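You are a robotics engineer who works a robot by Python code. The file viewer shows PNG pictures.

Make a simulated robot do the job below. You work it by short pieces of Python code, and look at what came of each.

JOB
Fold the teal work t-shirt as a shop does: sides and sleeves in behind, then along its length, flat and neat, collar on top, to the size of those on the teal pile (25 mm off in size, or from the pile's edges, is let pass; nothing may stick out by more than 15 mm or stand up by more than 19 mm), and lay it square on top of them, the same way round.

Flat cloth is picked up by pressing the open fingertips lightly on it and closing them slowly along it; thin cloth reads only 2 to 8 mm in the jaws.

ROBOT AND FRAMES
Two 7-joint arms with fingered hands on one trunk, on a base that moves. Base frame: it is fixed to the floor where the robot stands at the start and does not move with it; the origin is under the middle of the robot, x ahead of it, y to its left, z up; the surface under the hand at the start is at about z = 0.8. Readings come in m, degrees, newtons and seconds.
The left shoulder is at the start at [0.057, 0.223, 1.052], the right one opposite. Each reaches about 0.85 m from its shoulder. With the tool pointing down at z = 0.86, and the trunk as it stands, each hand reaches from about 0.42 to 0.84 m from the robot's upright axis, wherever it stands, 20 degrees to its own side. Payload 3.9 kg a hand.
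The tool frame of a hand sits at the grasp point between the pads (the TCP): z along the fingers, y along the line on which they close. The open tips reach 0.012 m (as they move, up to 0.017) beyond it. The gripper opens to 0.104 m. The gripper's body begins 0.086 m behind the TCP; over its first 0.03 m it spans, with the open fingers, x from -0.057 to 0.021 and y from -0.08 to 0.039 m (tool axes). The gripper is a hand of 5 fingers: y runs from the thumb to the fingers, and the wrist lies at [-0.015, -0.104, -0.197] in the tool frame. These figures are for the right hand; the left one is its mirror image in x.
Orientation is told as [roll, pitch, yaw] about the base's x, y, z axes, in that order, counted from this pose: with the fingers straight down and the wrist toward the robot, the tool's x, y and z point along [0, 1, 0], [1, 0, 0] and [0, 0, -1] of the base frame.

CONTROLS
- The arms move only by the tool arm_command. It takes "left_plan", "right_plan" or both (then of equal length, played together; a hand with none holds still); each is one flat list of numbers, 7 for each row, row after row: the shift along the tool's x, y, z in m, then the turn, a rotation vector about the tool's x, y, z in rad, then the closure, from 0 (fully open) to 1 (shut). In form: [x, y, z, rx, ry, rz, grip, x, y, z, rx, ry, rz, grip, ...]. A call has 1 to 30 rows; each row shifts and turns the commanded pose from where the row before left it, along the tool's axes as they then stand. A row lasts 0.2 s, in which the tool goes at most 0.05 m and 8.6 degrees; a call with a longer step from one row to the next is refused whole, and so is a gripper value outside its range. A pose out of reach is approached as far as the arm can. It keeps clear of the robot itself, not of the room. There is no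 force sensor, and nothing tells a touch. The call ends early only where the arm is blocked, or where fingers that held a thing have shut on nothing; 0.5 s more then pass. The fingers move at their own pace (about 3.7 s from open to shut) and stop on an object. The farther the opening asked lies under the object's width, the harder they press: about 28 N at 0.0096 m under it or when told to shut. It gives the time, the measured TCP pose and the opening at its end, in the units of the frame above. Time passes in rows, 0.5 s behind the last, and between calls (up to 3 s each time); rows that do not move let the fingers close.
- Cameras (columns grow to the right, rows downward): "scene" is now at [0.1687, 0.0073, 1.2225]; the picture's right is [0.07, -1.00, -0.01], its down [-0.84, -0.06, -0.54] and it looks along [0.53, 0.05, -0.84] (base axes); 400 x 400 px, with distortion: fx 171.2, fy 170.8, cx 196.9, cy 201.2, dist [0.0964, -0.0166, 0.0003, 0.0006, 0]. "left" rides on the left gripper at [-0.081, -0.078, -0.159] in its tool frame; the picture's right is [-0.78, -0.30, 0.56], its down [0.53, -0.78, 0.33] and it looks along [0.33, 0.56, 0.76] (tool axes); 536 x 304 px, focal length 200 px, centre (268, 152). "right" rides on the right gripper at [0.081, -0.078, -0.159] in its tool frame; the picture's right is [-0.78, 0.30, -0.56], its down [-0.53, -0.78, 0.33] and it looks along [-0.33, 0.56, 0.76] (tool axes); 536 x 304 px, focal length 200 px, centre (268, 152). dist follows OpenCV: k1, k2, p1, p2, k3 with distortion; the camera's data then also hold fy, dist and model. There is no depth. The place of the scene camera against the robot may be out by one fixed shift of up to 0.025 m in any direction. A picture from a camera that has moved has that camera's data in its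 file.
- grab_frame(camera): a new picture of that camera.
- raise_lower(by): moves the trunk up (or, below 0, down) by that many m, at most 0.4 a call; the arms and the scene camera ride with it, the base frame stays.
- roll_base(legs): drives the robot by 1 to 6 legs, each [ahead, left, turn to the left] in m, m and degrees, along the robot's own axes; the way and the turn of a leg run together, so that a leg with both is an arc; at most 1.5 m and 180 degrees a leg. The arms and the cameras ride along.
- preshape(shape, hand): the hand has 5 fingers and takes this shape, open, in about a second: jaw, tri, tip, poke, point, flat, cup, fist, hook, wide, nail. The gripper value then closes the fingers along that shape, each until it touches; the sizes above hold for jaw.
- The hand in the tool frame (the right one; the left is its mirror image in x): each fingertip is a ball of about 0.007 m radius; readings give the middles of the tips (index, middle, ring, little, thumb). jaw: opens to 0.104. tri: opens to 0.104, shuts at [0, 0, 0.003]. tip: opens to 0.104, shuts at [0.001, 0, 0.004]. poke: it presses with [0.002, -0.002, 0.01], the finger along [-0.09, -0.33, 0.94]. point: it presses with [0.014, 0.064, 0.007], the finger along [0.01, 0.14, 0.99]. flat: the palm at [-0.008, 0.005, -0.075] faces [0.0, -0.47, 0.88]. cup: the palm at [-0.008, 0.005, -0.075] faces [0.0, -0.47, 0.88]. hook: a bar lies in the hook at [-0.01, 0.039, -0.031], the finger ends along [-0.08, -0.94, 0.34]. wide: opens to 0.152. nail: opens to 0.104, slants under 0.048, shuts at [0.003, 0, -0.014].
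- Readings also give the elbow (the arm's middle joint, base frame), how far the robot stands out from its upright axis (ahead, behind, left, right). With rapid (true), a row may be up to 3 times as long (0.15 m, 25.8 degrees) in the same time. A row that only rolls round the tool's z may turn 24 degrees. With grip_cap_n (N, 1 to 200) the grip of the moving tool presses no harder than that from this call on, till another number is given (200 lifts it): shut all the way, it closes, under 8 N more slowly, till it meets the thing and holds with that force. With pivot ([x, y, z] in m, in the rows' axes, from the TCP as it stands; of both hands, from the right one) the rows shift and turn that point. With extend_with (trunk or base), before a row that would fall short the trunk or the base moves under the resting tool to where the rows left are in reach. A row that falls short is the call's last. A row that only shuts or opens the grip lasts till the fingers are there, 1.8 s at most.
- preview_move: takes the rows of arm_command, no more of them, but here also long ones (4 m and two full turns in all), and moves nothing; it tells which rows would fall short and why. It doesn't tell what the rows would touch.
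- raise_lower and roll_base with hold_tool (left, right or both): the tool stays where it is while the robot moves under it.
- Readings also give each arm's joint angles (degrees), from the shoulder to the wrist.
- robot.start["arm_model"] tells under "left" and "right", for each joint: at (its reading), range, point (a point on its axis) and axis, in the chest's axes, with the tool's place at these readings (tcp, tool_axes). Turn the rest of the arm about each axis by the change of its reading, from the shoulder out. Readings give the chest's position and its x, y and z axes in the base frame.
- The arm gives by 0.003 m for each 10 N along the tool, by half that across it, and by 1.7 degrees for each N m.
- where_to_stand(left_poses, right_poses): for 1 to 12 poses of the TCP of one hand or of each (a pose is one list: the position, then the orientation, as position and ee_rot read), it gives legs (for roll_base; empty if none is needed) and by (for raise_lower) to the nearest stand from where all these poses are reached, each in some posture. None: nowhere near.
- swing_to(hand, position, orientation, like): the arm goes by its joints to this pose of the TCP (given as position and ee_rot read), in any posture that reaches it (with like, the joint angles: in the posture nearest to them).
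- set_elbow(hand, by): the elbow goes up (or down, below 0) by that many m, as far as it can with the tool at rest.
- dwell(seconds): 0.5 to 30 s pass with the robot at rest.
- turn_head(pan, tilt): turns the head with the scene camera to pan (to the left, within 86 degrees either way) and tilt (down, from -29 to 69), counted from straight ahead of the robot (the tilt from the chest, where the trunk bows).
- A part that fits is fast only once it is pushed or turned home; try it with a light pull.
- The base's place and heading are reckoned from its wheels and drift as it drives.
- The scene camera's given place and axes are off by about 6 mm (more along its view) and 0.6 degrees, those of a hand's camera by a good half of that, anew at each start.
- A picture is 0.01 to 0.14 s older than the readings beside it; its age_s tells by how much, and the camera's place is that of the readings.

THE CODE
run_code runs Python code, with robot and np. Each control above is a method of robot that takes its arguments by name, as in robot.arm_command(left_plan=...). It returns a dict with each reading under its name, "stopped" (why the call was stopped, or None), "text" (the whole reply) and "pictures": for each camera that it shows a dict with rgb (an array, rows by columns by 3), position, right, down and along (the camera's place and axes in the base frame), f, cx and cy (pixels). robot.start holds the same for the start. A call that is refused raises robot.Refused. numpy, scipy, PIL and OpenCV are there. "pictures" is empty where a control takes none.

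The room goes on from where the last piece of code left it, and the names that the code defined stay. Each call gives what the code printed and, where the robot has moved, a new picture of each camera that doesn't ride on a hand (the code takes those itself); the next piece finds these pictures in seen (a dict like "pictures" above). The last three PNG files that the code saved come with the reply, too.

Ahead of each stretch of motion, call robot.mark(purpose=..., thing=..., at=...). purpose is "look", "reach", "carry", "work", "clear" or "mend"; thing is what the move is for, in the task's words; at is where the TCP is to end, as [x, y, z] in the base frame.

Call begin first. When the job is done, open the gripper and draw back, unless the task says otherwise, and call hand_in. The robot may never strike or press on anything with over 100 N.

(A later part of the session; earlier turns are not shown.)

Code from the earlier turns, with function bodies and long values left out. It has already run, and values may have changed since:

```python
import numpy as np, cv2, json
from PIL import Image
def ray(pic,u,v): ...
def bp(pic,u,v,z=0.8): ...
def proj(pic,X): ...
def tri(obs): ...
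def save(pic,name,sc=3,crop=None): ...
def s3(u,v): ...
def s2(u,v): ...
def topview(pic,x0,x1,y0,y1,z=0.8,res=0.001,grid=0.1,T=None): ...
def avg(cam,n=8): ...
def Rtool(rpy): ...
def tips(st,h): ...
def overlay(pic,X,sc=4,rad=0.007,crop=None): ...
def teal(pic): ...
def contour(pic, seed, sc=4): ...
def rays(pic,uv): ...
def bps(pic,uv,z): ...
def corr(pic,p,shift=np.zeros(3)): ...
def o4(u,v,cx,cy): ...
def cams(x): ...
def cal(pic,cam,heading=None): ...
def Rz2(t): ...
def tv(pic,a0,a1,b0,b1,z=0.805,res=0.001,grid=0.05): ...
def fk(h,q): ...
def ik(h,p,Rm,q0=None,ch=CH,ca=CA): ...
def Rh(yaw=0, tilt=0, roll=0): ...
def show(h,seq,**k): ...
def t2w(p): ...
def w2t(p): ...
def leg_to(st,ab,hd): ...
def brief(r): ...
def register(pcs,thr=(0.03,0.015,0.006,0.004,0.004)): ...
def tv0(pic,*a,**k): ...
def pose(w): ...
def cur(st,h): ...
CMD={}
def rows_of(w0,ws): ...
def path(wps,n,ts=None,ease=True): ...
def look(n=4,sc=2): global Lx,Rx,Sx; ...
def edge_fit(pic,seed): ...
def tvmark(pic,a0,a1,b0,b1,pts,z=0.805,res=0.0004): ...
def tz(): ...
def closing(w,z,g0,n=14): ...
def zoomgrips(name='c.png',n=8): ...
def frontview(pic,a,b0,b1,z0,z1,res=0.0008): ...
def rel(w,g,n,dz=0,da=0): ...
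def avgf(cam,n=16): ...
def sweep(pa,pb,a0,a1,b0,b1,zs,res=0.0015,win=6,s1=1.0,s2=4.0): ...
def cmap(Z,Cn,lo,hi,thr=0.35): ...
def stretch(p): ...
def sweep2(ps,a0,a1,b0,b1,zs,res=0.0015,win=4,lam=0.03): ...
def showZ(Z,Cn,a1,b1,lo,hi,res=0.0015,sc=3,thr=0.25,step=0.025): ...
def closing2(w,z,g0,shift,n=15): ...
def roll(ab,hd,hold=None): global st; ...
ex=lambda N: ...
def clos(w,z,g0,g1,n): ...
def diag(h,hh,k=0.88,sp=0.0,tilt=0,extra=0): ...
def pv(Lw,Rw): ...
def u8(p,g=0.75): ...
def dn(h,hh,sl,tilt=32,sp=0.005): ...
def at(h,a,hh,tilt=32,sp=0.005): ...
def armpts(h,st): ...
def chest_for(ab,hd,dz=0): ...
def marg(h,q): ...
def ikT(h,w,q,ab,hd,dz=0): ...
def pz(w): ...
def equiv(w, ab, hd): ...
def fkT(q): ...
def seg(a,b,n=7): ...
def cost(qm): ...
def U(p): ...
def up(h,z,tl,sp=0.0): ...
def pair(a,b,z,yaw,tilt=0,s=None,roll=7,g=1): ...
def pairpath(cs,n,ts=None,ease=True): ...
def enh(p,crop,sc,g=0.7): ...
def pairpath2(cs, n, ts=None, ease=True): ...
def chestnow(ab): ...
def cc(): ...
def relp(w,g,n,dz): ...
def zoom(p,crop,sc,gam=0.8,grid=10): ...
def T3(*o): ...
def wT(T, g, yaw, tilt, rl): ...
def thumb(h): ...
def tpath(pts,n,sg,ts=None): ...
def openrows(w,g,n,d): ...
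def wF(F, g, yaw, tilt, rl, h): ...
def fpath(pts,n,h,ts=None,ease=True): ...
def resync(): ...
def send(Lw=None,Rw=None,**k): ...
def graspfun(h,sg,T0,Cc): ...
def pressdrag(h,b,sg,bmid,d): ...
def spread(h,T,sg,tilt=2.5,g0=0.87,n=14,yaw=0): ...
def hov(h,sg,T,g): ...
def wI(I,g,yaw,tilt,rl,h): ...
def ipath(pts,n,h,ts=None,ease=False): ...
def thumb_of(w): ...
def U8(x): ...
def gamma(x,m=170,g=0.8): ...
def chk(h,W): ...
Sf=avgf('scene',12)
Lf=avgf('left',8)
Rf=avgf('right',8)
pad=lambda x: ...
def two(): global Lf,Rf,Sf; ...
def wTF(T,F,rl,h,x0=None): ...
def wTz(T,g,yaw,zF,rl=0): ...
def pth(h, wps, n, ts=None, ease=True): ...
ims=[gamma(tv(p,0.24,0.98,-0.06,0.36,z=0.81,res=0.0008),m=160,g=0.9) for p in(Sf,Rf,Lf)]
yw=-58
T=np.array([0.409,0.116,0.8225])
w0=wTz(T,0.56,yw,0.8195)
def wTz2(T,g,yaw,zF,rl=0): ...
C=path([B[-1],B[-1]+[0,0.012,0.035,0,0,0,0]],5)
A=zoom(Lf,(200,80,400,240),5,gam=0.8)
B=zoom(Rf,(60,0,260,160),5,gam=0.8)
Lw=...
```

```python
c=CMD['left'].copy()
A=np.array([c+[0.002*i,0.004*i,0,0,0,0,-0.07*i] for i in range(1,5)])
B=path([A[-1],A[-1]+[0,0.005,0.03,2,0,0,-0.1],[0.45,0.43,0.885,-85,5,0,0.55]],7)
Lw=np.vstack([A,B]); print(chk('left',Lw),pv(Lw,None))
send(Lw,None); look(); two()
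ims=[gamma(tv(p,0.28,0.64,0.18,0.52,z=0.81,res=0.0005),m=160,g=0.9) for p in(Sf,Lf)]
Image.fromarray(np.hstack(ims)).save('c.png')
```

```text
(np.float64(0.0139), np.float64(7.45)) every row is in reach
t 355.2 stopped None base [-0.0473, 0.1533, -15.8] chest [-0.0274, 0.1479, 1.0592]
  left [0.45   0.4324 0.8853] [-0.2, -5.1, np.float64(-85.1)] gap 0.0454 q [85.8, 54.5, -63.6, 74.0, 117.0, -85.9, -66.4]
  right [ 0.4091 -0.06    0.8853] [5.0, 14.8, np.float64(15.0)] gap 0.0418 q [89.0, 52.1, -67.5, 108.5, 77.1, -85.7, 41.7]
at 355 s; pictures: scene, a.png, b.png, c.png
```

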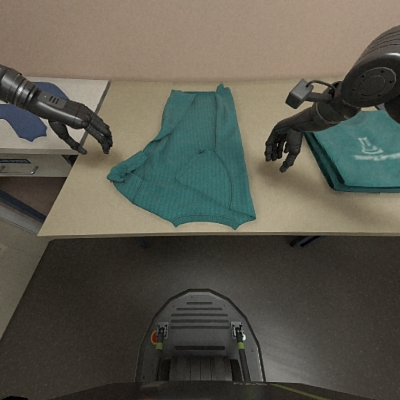

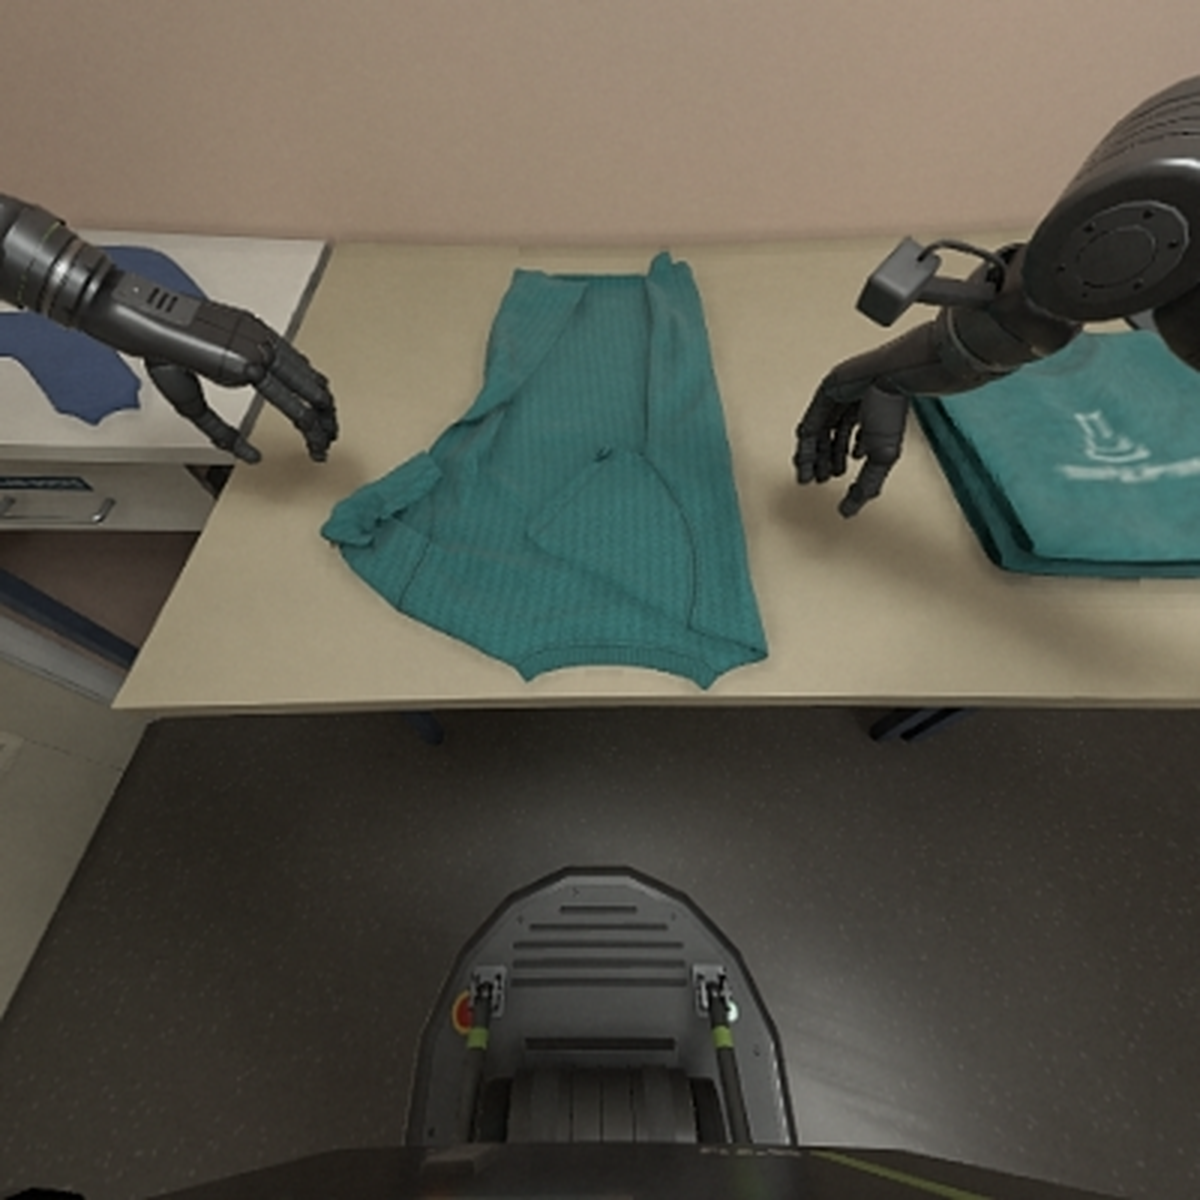

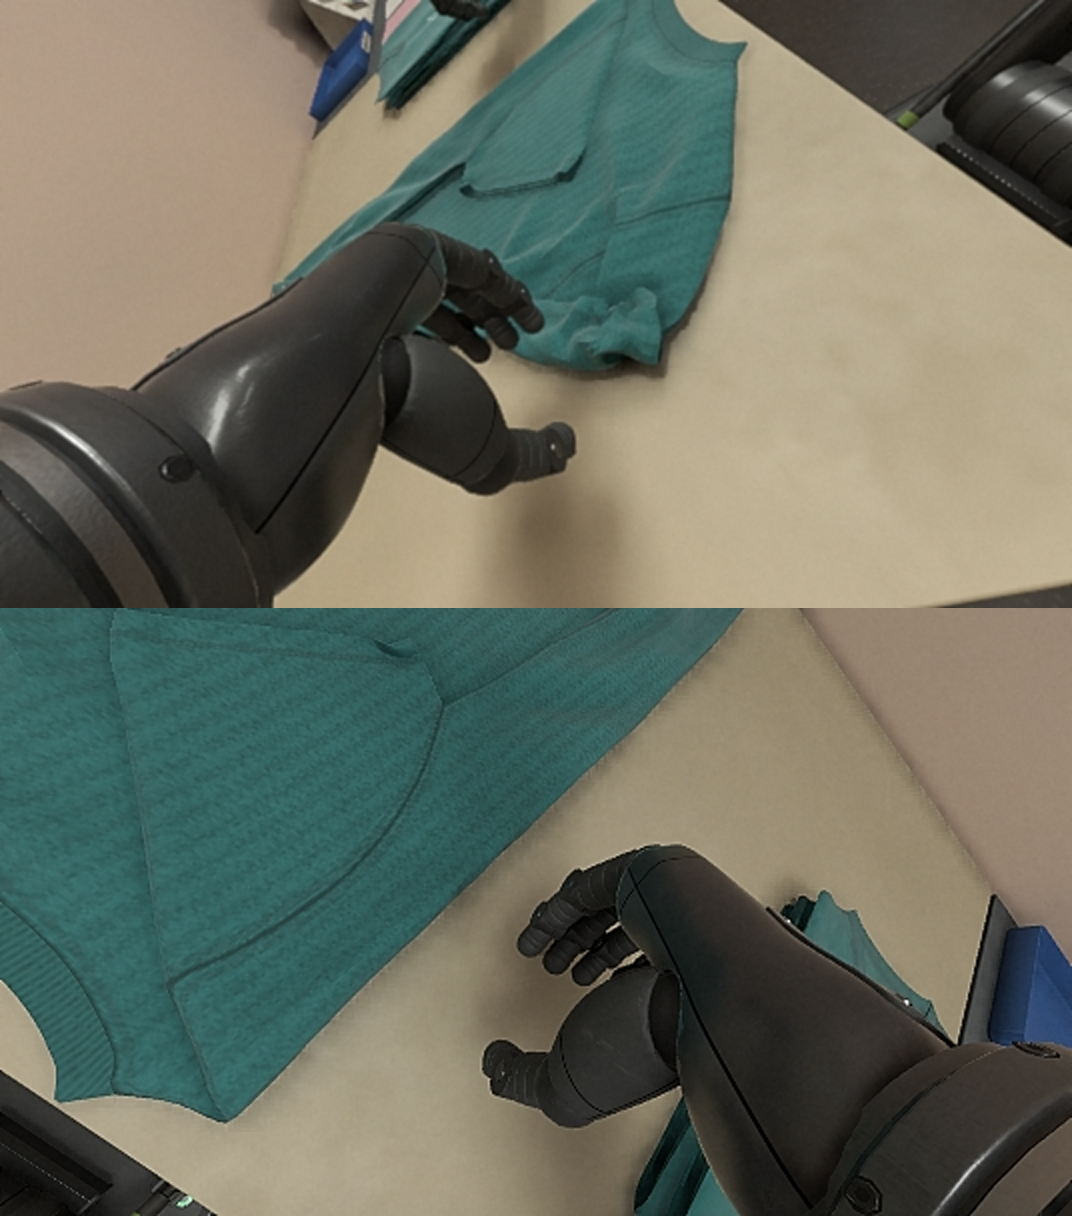

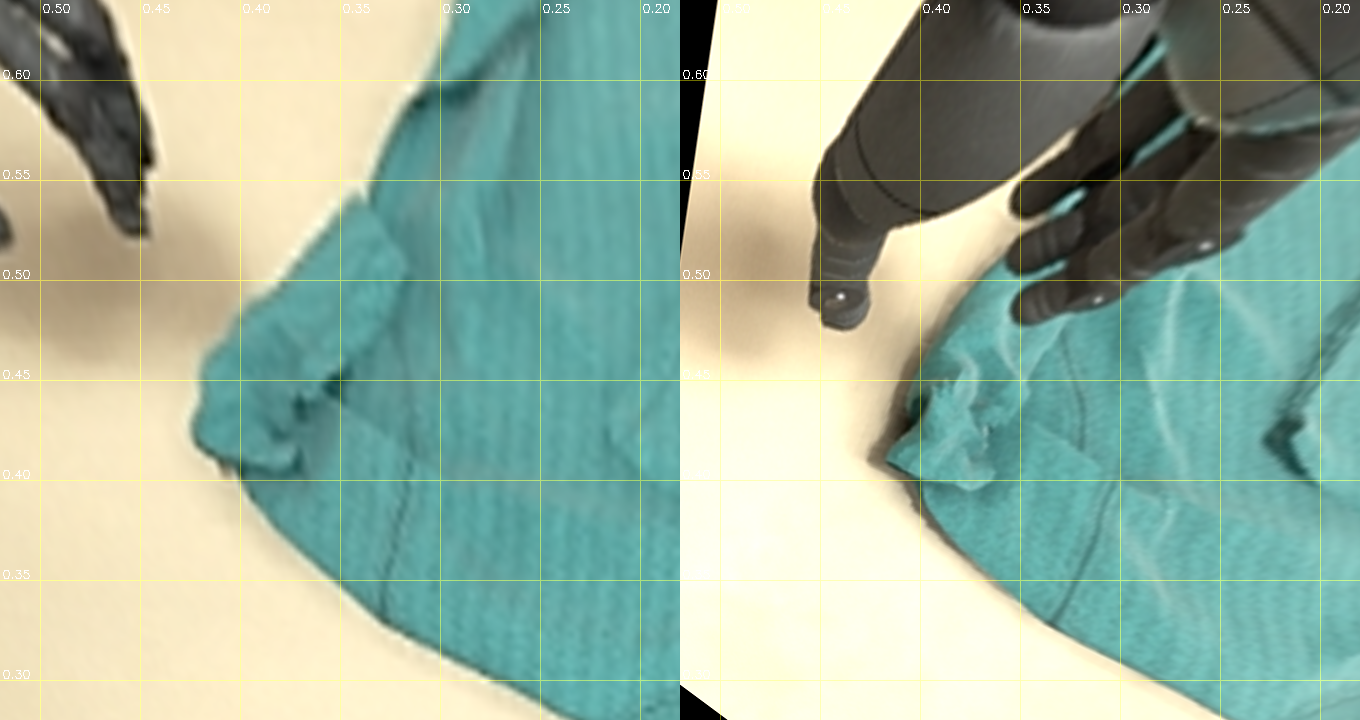

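```python
for j in robot.start['arm_model']['left']['joints'] if 'joints' in robot.start['arm_model']['left'] else []: print(j['range'])
print({k:(v if k!='joints' else None) for k,v in robot.start['arm_model']['left'].items()} if False else '')
for yw,tl in((-112,-14),(-105,-14),(-100,-14),(-95,-14)):
    pts=[[0.392,0.32,0.8135,0,yw,tl,0],[0.492,0.455,0.8125,0,yw,tl,0]]
    w0=wF(pts[0][:3],0,yw,tl,0,'left')
    A=pth('left',[w0+[0,0,0.035,0,0,0,0],w0],9,ts=[0,0.65,1]); B=fpath(pts,14,'left')
    print(yw,tl,len(A),pv(np.vstack([A,B]),None)[:400])
Image.fromarray(np.hstack([zoom(Lf,(240,120,360,200),8,gam=0.9),zoom(Sf,(100,140,160,204),10,gam=0.9)])).save('c.png')
```

```text
-112 -14 10 every row is in reach
-105 -14 9 every row is in reach
-100 -14 9 every row is in reach
-95 -14 9 every row is in reach
at 355 s; pictures: scene, c.png
```

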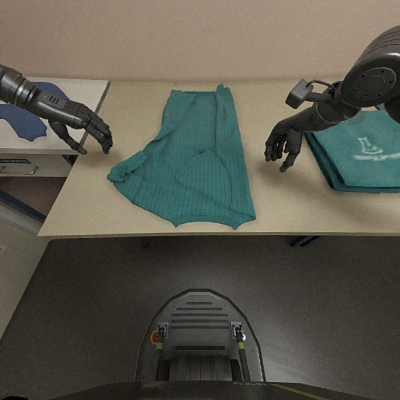

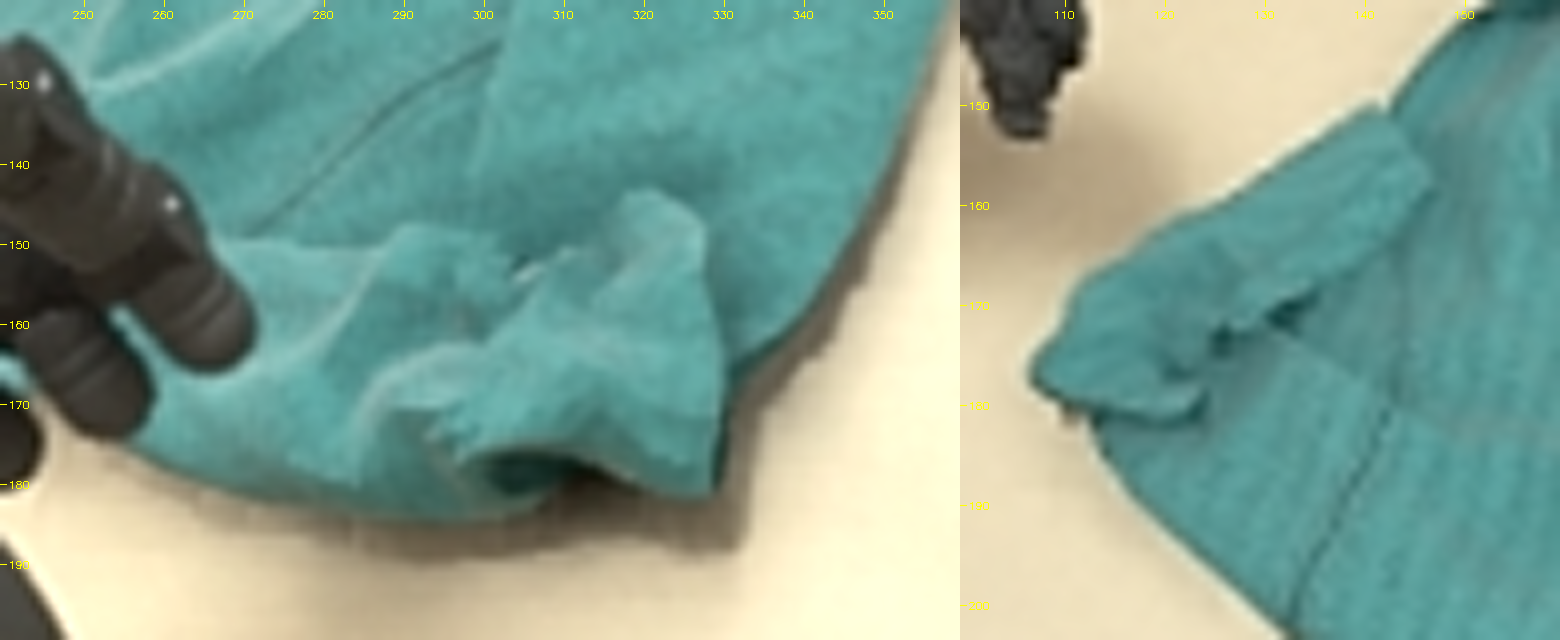

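```python
yw,tl=-108,-14
P0=np.array([0.386,0.325]); d=np.array([0.58,0.815])
pts=[[*P0,0.8135,0,yw,tl,0],[*(P0+d*0.112),0.8122,0,yw,tl,0]]
w0=wF(pts[0][:3],0,yw,tl,0,'left')
A=pth('left',[w0+[0.003,0.004,0.035,0,0,0,0],w0],9,ts=[0,0.65,1]); B=fpath(pts,12,'left')
Lw=np.vstack([A,B]); print(chk('left',Lw),pv(Lw,None))
robot.mark(purpose='mend',thing='turned-up cuff of the left sleeve of the teal t-shirt',at=t2w(Lw[-1][:3]).tolist())
send(Lw,None); look(); tz(); two()
Image.fromarray(np.hstack([zoom(Lf,(200,100,350,210),6,gam=0.9),zoom(Sf,(85,140,160,206),10,gam=0.9)])).save('c.png')
```

```text
(np.float64(0.016), np.float64(7.58)) every row is in reach
t 359.9 stopped None base [-0.0473, 0.1534, -15.8] chest [-0.0279, 0.1478, 1.0611]
  left [0.4655 0.4718 0.8312] [0.1, 14.0, np.float64(-107.9)] gap 0.097 q [88.2, 45.9, -70.2, 64.6, 101.1, -97.2, -89.0]
  right [ 0.4091 -0.0603  0.8852] [5.0, 14.8, np.float64(15.0)] gap 0.0418 q [88.7, 52.1, -67.7, 108.5, 76.9, -85.5, 41.6]
left [[0.4431, 0.4208, 0.8144], [0.4591, 0.4153, 0.8131], [0.4749, 0.4092, 0.8175], [0.488, 0.4017, 0.8355], [0.4833, 0.5268, 0.8438]]
right [[0.432, -0.0473, 0.8752], [0.4367, -0.064, 0.8721], [0.443, -0.0801, 0.8756], [0.4522, -0.0946, 0.8852], [0.3811, -0.0677, 0.8898]]
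at 364 s; pictures: scene, a.png, b.png, c.png
```

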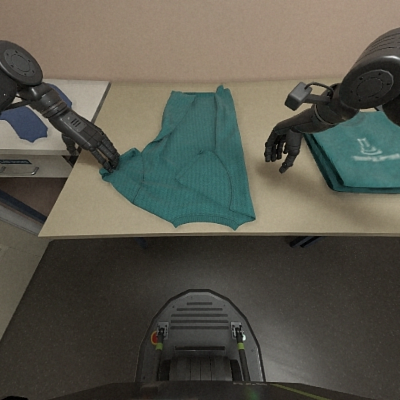

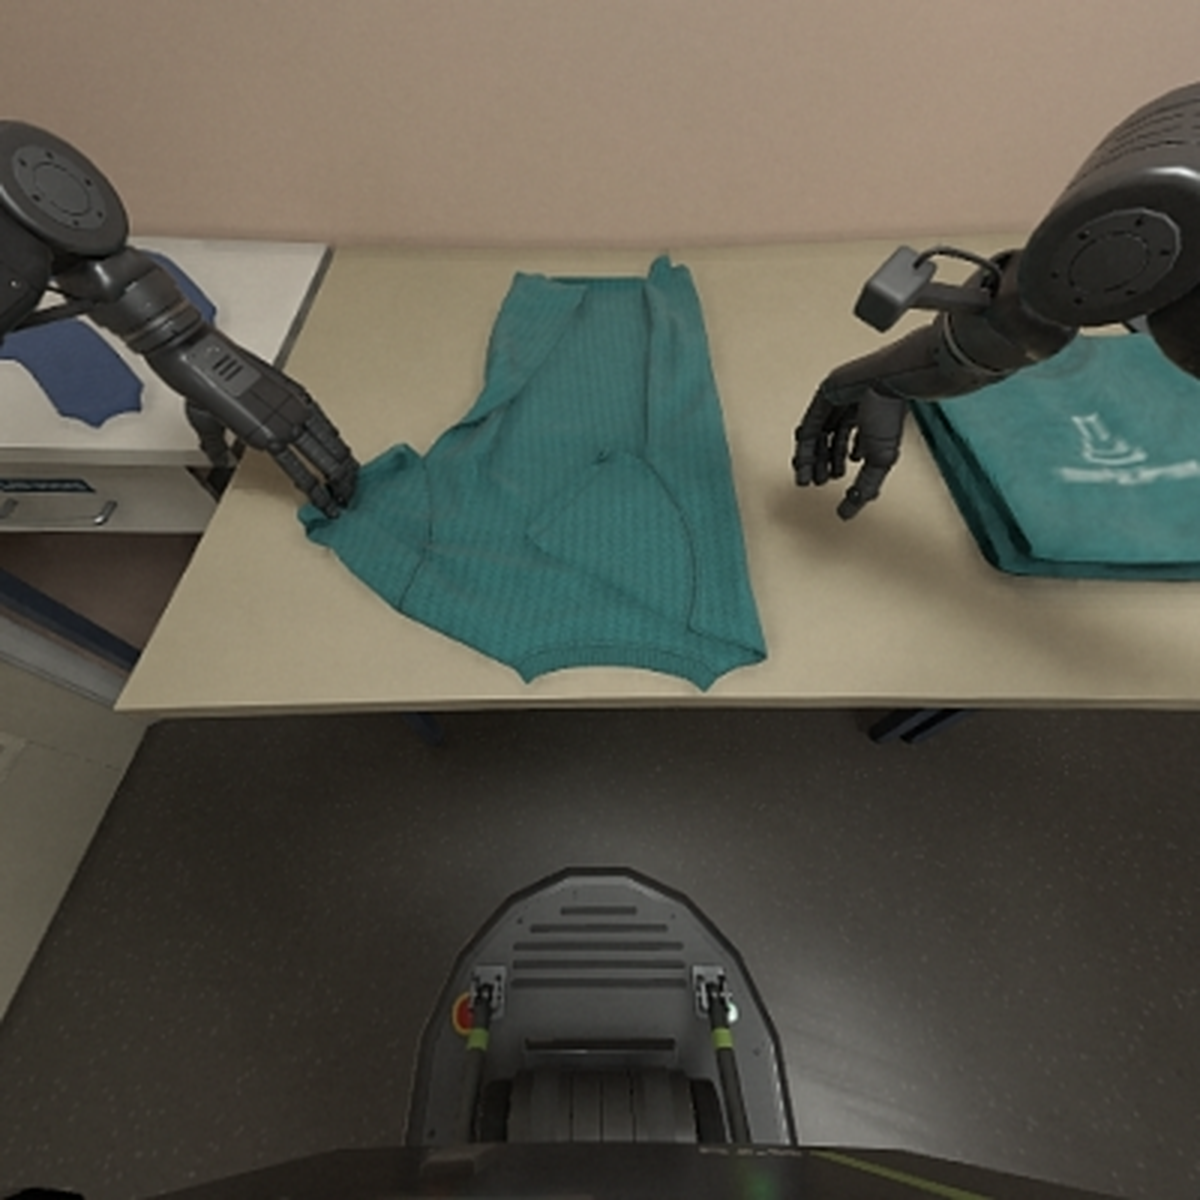

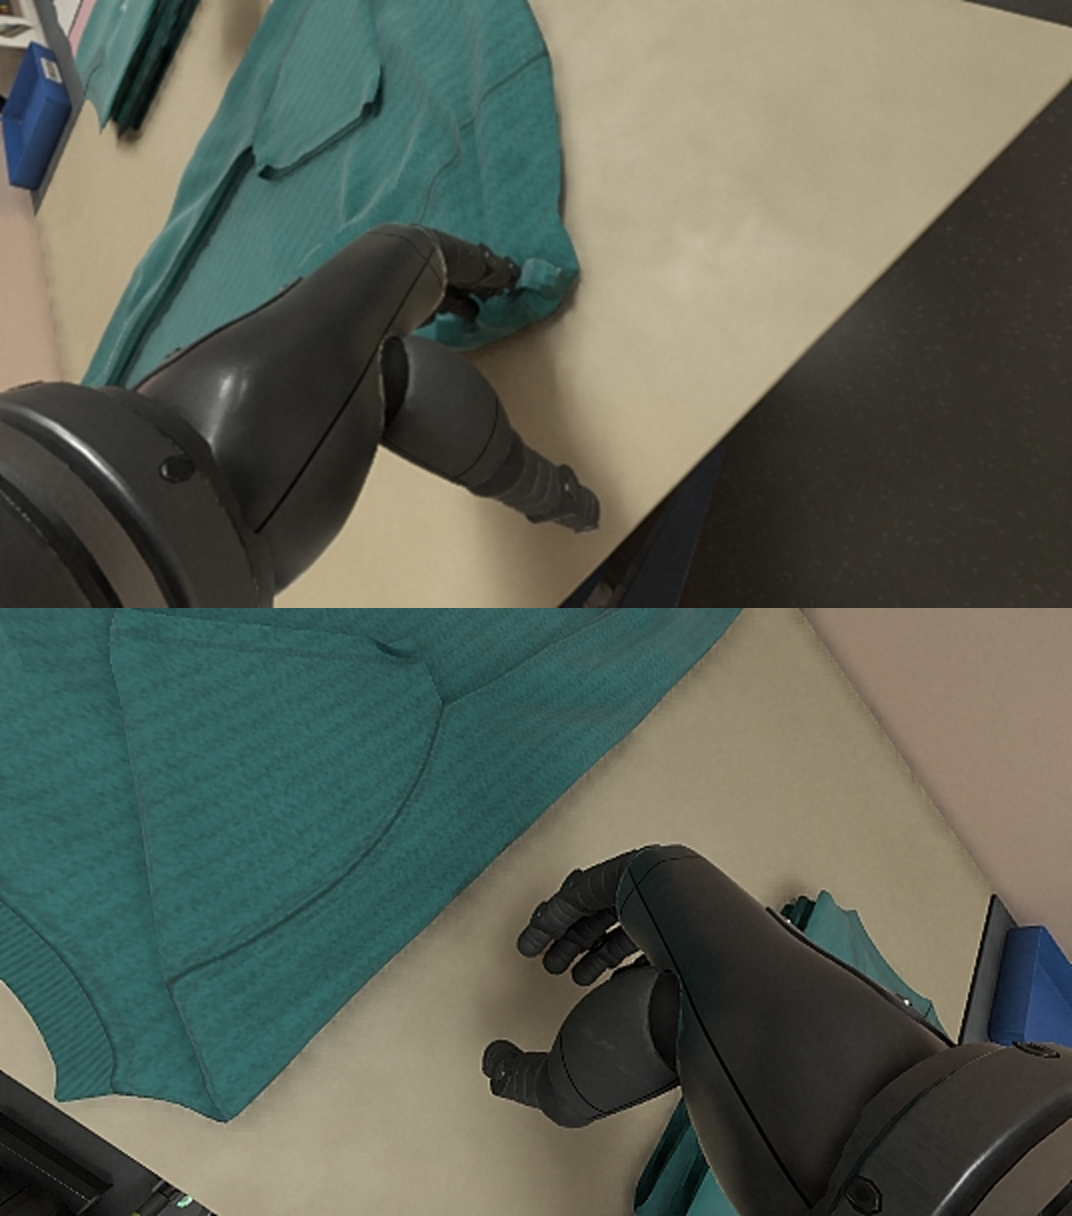

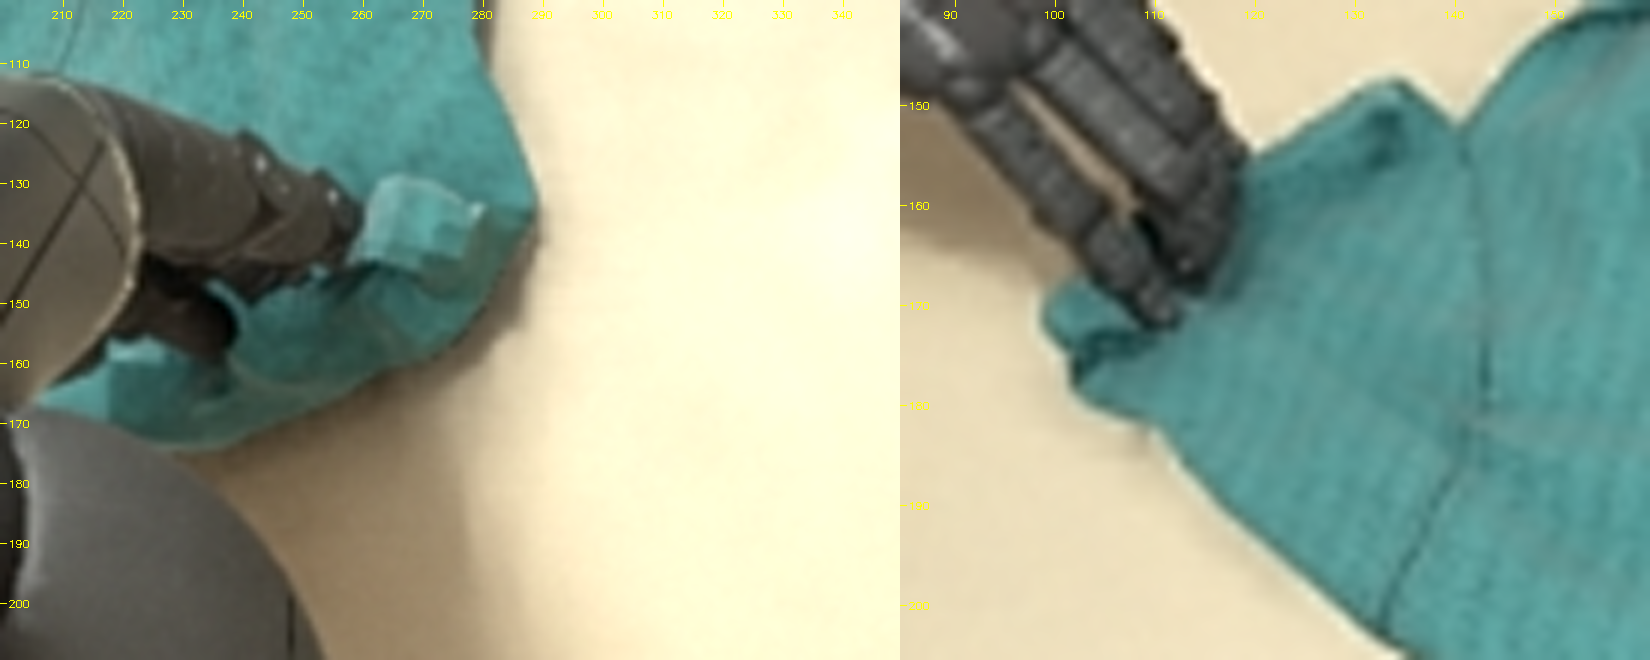

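```python
P1=P0+d*0.112; P2=P1+np.array([0.35,0.94])*0.066
pts=[[*P1,0.8122,0,yw,tl,0],[*P2,0.8118,0,-100,-10,0]]
B=fpath(pts,8,'left'); C=path([B[-1],B[-1]+[0,0.003,0.022,0,0,0,0],B[-1]+[-0.005,-0.005,0.05,8,8,0,0.2]],5)
Lw=np.vstack([B,C]); print(chk('left',Lw),pv(Lw,None))
send(Lw,None); look(); tz(); two()
Image.fromarray(np.hstack([zoom(Lf,(200,60,350,170),6,gam=0.9),zoom(Sf,(80,135,160,201),10,gam=0.9)])).save('c.png')
```

```text
(np.float64(0.0132), np.float64(5.38)) every row is in reach
t 369.4 stopped None base [-0.0473, 0.1534, -15.8] chest [-0.0275, 0.148, 1.0603]
  left [0.4766 0.5317 0.8759] [-0.1, 1.8, np.float64(-91.7)] gap 0.0848 q [92.0, 47.4, -66.1, 46.5, 109.2, -101.2, -89.0]
  right [ 0.4092 -0.06    0.8852] [4.9, 14.9, np.float64(14.9)] gap 0.0418 q [88.8, 52.2, -67.6, 108.5, 77.0, -85.6, 41.6]
left [[0.4689, 0.4849, 0.8694], [0.4858, 0.483, 0.8705], [0.5029, 0.4823, 0.8738], [0.5179, 0.4803, 0.891], [0.4777, 0.5757, 0.8732]]
right [[0.4322, -0.0471, 0.8752], [0.4368, -0.0638, 0.8721], [0.4431, -0.0799, 0.8756], [0.4523, -0.0944, 0.8852], [0.3812, -0.0674, 0.8899]]
at 369 s; pictures: scene, a.png, b.png, c.png
```

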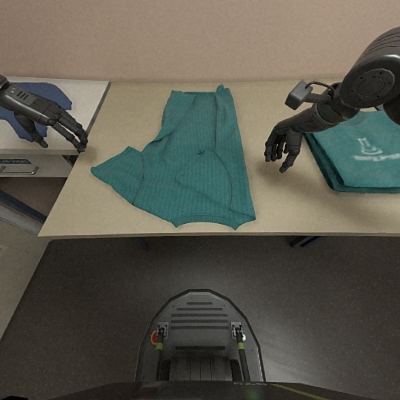

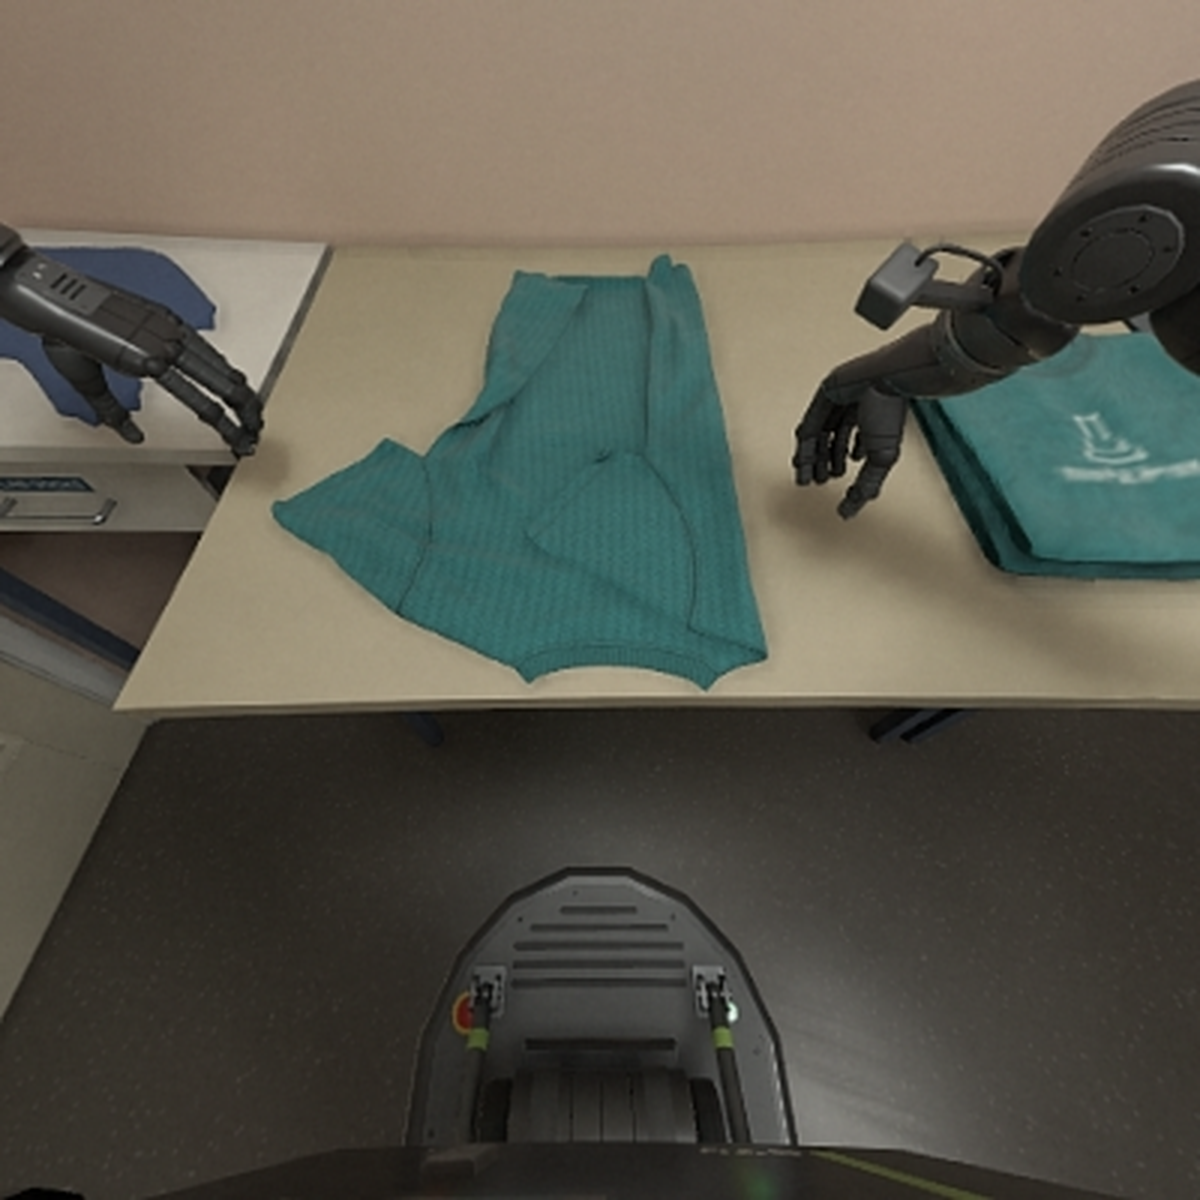

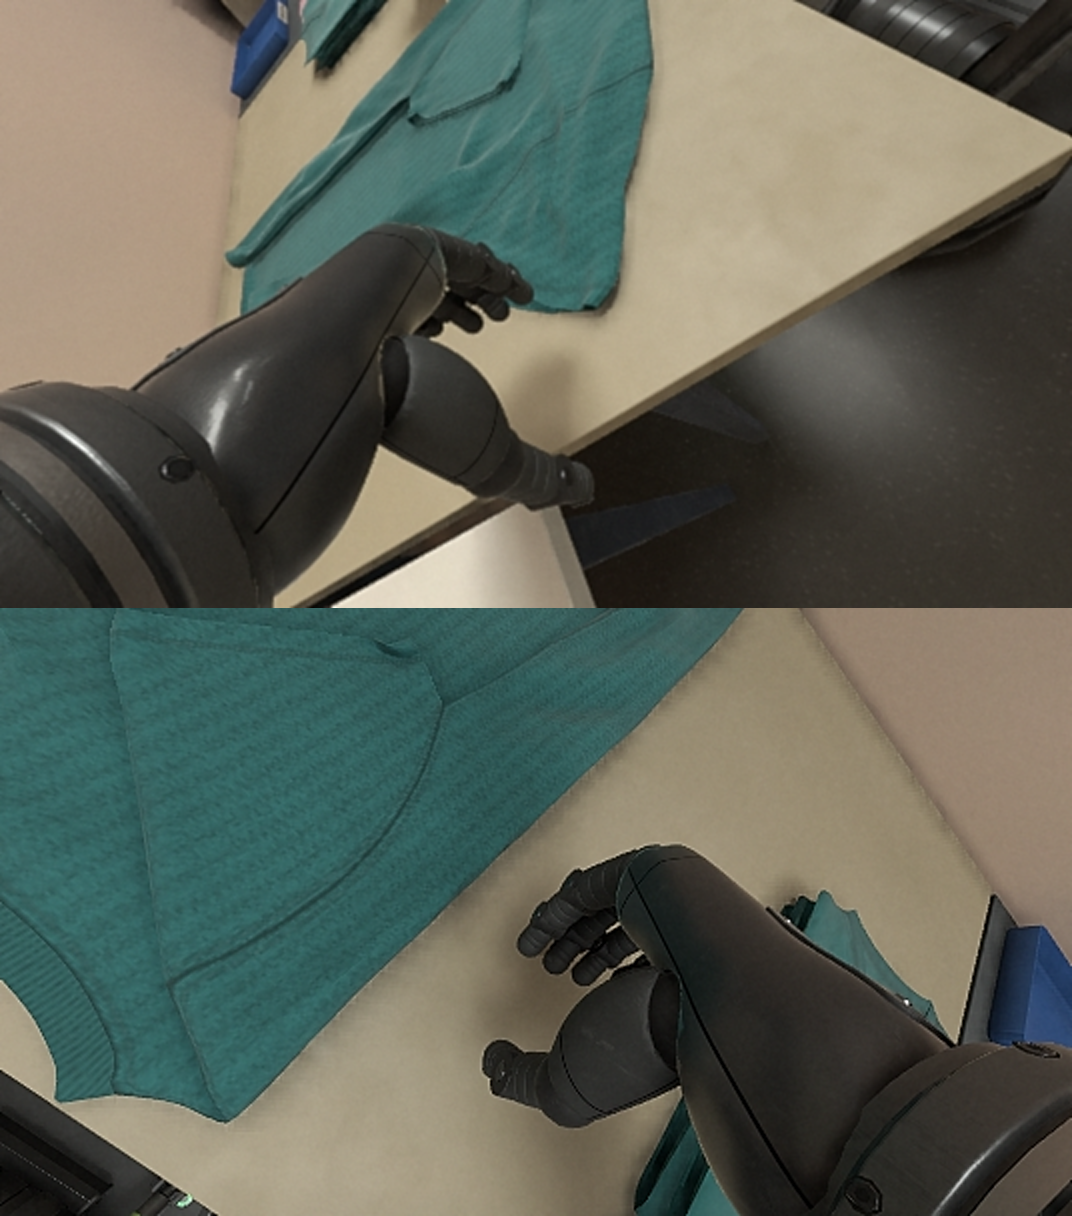

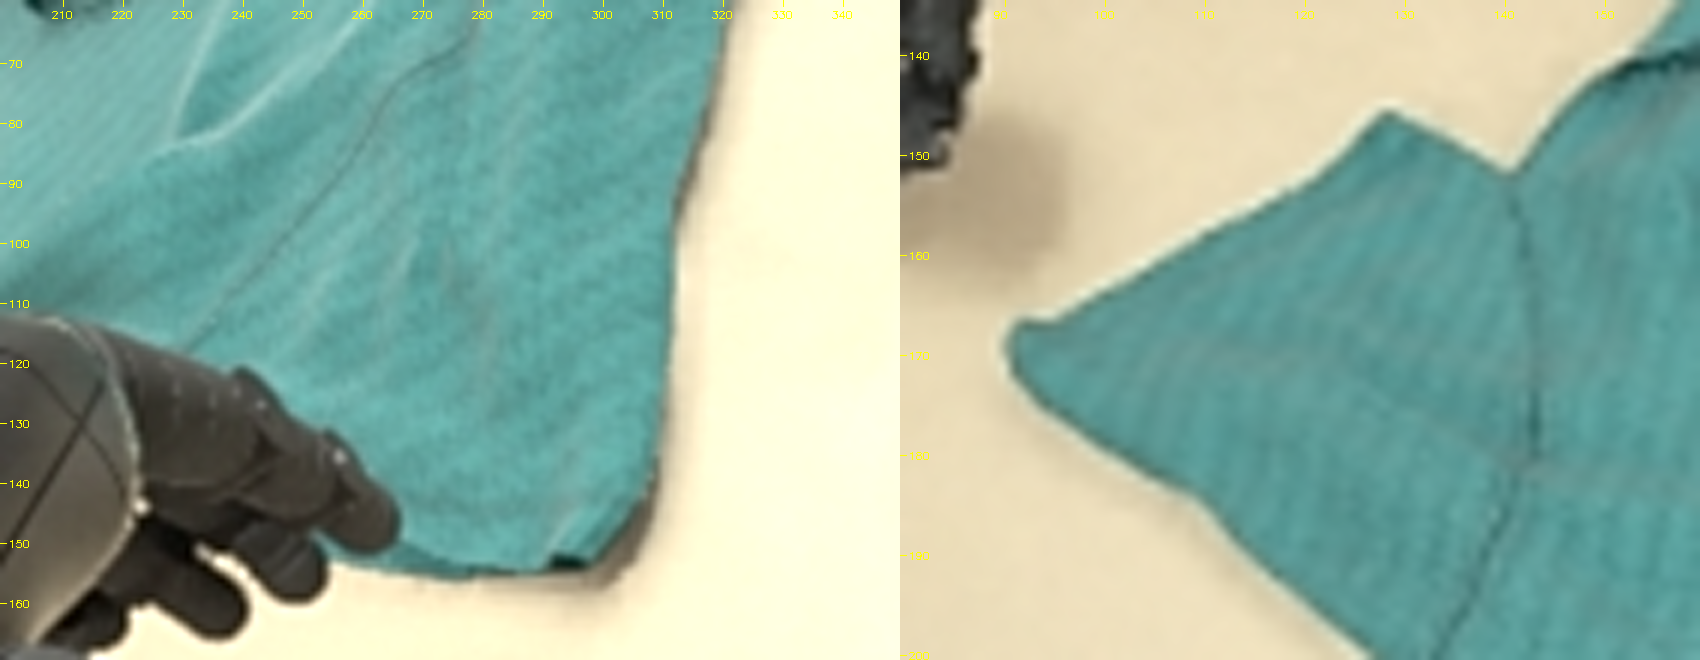

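```python
ims=[gamma(tv(p,0.24,0.66,-0.04,0.54,z=0.805,res=0.0007),m=160,g=0.9) for p in(Sf,Lf)]
Image.fromarray(np.hstack(ims)).save('c.png')
for uv in [(91,168),(128,146),(141,152),(133,204),(176,227),(235,229),(255,219)]: print(uv,w2t(bp(Sf,*uv,z=0.806)).round(4))
```

```text
(91, 168) [0.4616 0.484  0.806 ]
(128, 146) [0.5678 0.392  0.806 ]
(141, 152) [0.5394 0.3423 0.806 ]
(133, 204) [0.3292 0.3285 0.806 ]
(176, 227) [0.2591 0.2024 0.806 ]
(235, 229) [0.2548 0.0478 0.806 ]
(255, 219) [ 0.2844 -0.0088  0.806 ]
at 369 s; pictures: c.png
```

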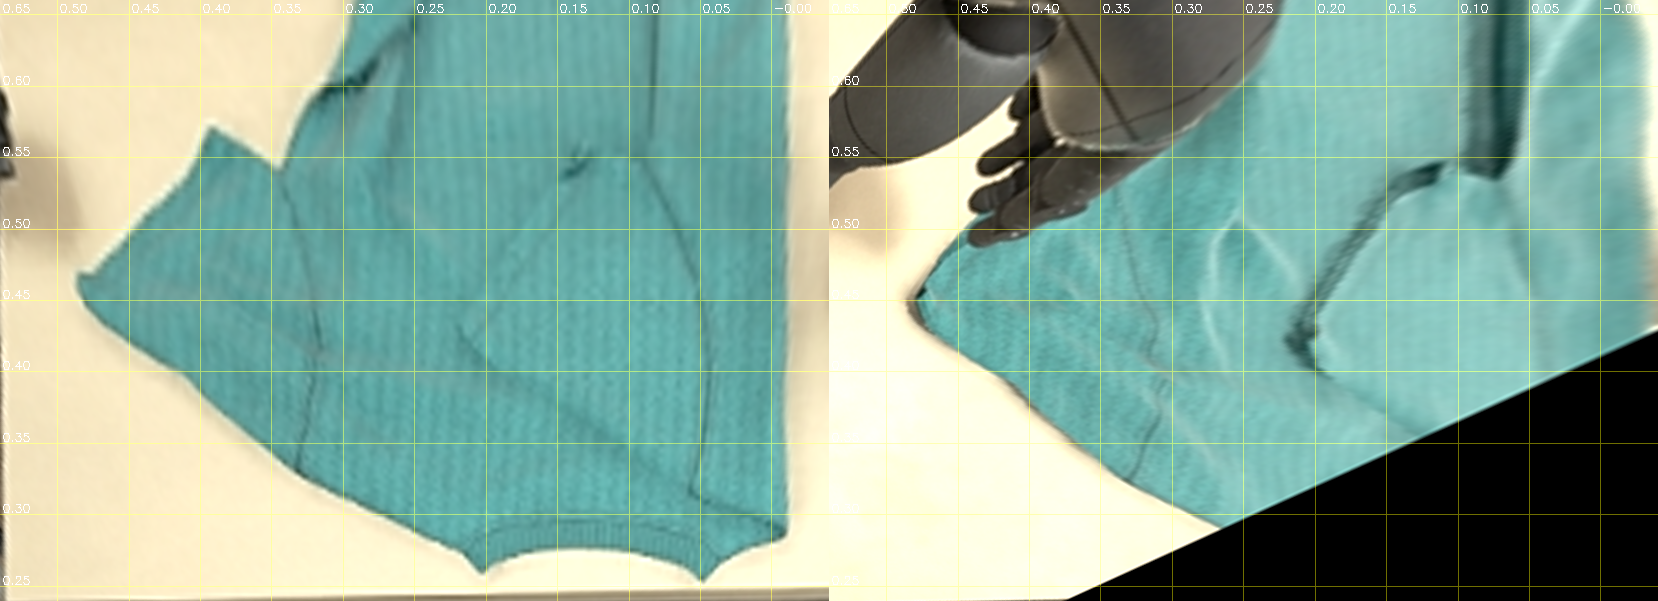

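```python
yw=-108; dd=np.array([np.cos(np.radians(yw)),np.sin(np.radians(yw))])
Tt=np.array([0.487,0.443]); F=np.r_[Tt+dd*0.054+0.0025*np.array([-dd[1],dd[0]]),0.8072]
def wFz(F,g,yaw,zT,h,rl=0):
    L=0.119-0.104*g; tl=np.degrees(np.arcsin(np.clip((F[2]-zT+0.0015)/max(L,0.03),-0.5,0.5))); return wF(F,g,yaw,tl,rl,h)
g0=(0.119-0.054)/0.104
w0=wFz(F,g0,yw,0.8072,'left')
A=pth('left',[w0+[0,0.004,0.03,0,0,0,0],w0],10,ts=[0,0.7,1])
B=np.array([wFz(F,g,yw,0.8072,'left') for g in np.linspace(g0,1,11)[1:]]); B=np.vstack([B,B[-1:],B[-1:],B[-1:]])
C=path([B[-1],B[-1]+[-0.004,-0.008,0.04,3,0,0,0]],5)
Lw=np.vstack([A,B,C]); print(len(Lw),B[-1].round(4),chk('left',Lw),pv(Lw,None))
robot.mark(purpose='reach',thing='cuff of the left sleeve of the teal t-shirt',at=t2w(B[-1][:3]).tolist())
send(Lw,None); look(); tz(); two()
Image.fromarray(np.hstack([zoom(Lf,(200,120,350,230),6,gam=0.9),zoom(Sf,(80,125,160,191),10,gam=0.9)])).save('c.png')
```

```text
28 [   0.4725    0.3985    0.8108 -108.        2.866     0.        1.    ] (np.float64(0.0233), np.float64(3.57)) every row is in reach
t 375.5 stopped None base [-0.0473, 0.1534, -15.8] chest [-0.0281, 0.1477, 1.0611]
  left [0.4687 0.3915 0.8507] [-0.1, -3.1, np.float64(-104.8)] gap 0.0 q [86.2, 40.8, -65.6, 60.2, 113.8, -96.1, -84.0]
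  right [ 0.409  -0.0605  0.8851] [5.0, 14.9, np.float64(14.9)] gap 0.0418 q [88.7, 52.2, -67.7, 108.5, 77.0, -85.5, 41.6]
left [[0.4585, 0.3819, 0.8455], [0.4776, 0.3811, 0.8466], [0.4945, 0.3824, 0.8499], [0.5098, 0.3772, 0.8621], [0.4681, 0.3915, 0.8504]]
right [[0.4319, -0.0476, 0.8751], [0.4366, -0.0643, 0.872], [0.4429, -0.0804, 0.8754], [0.452, -0.0949, 0.885], [0.381, -0.0679, 0.8898]]
at 378 s; pictures: scene, a.png, b.png, c.png
```

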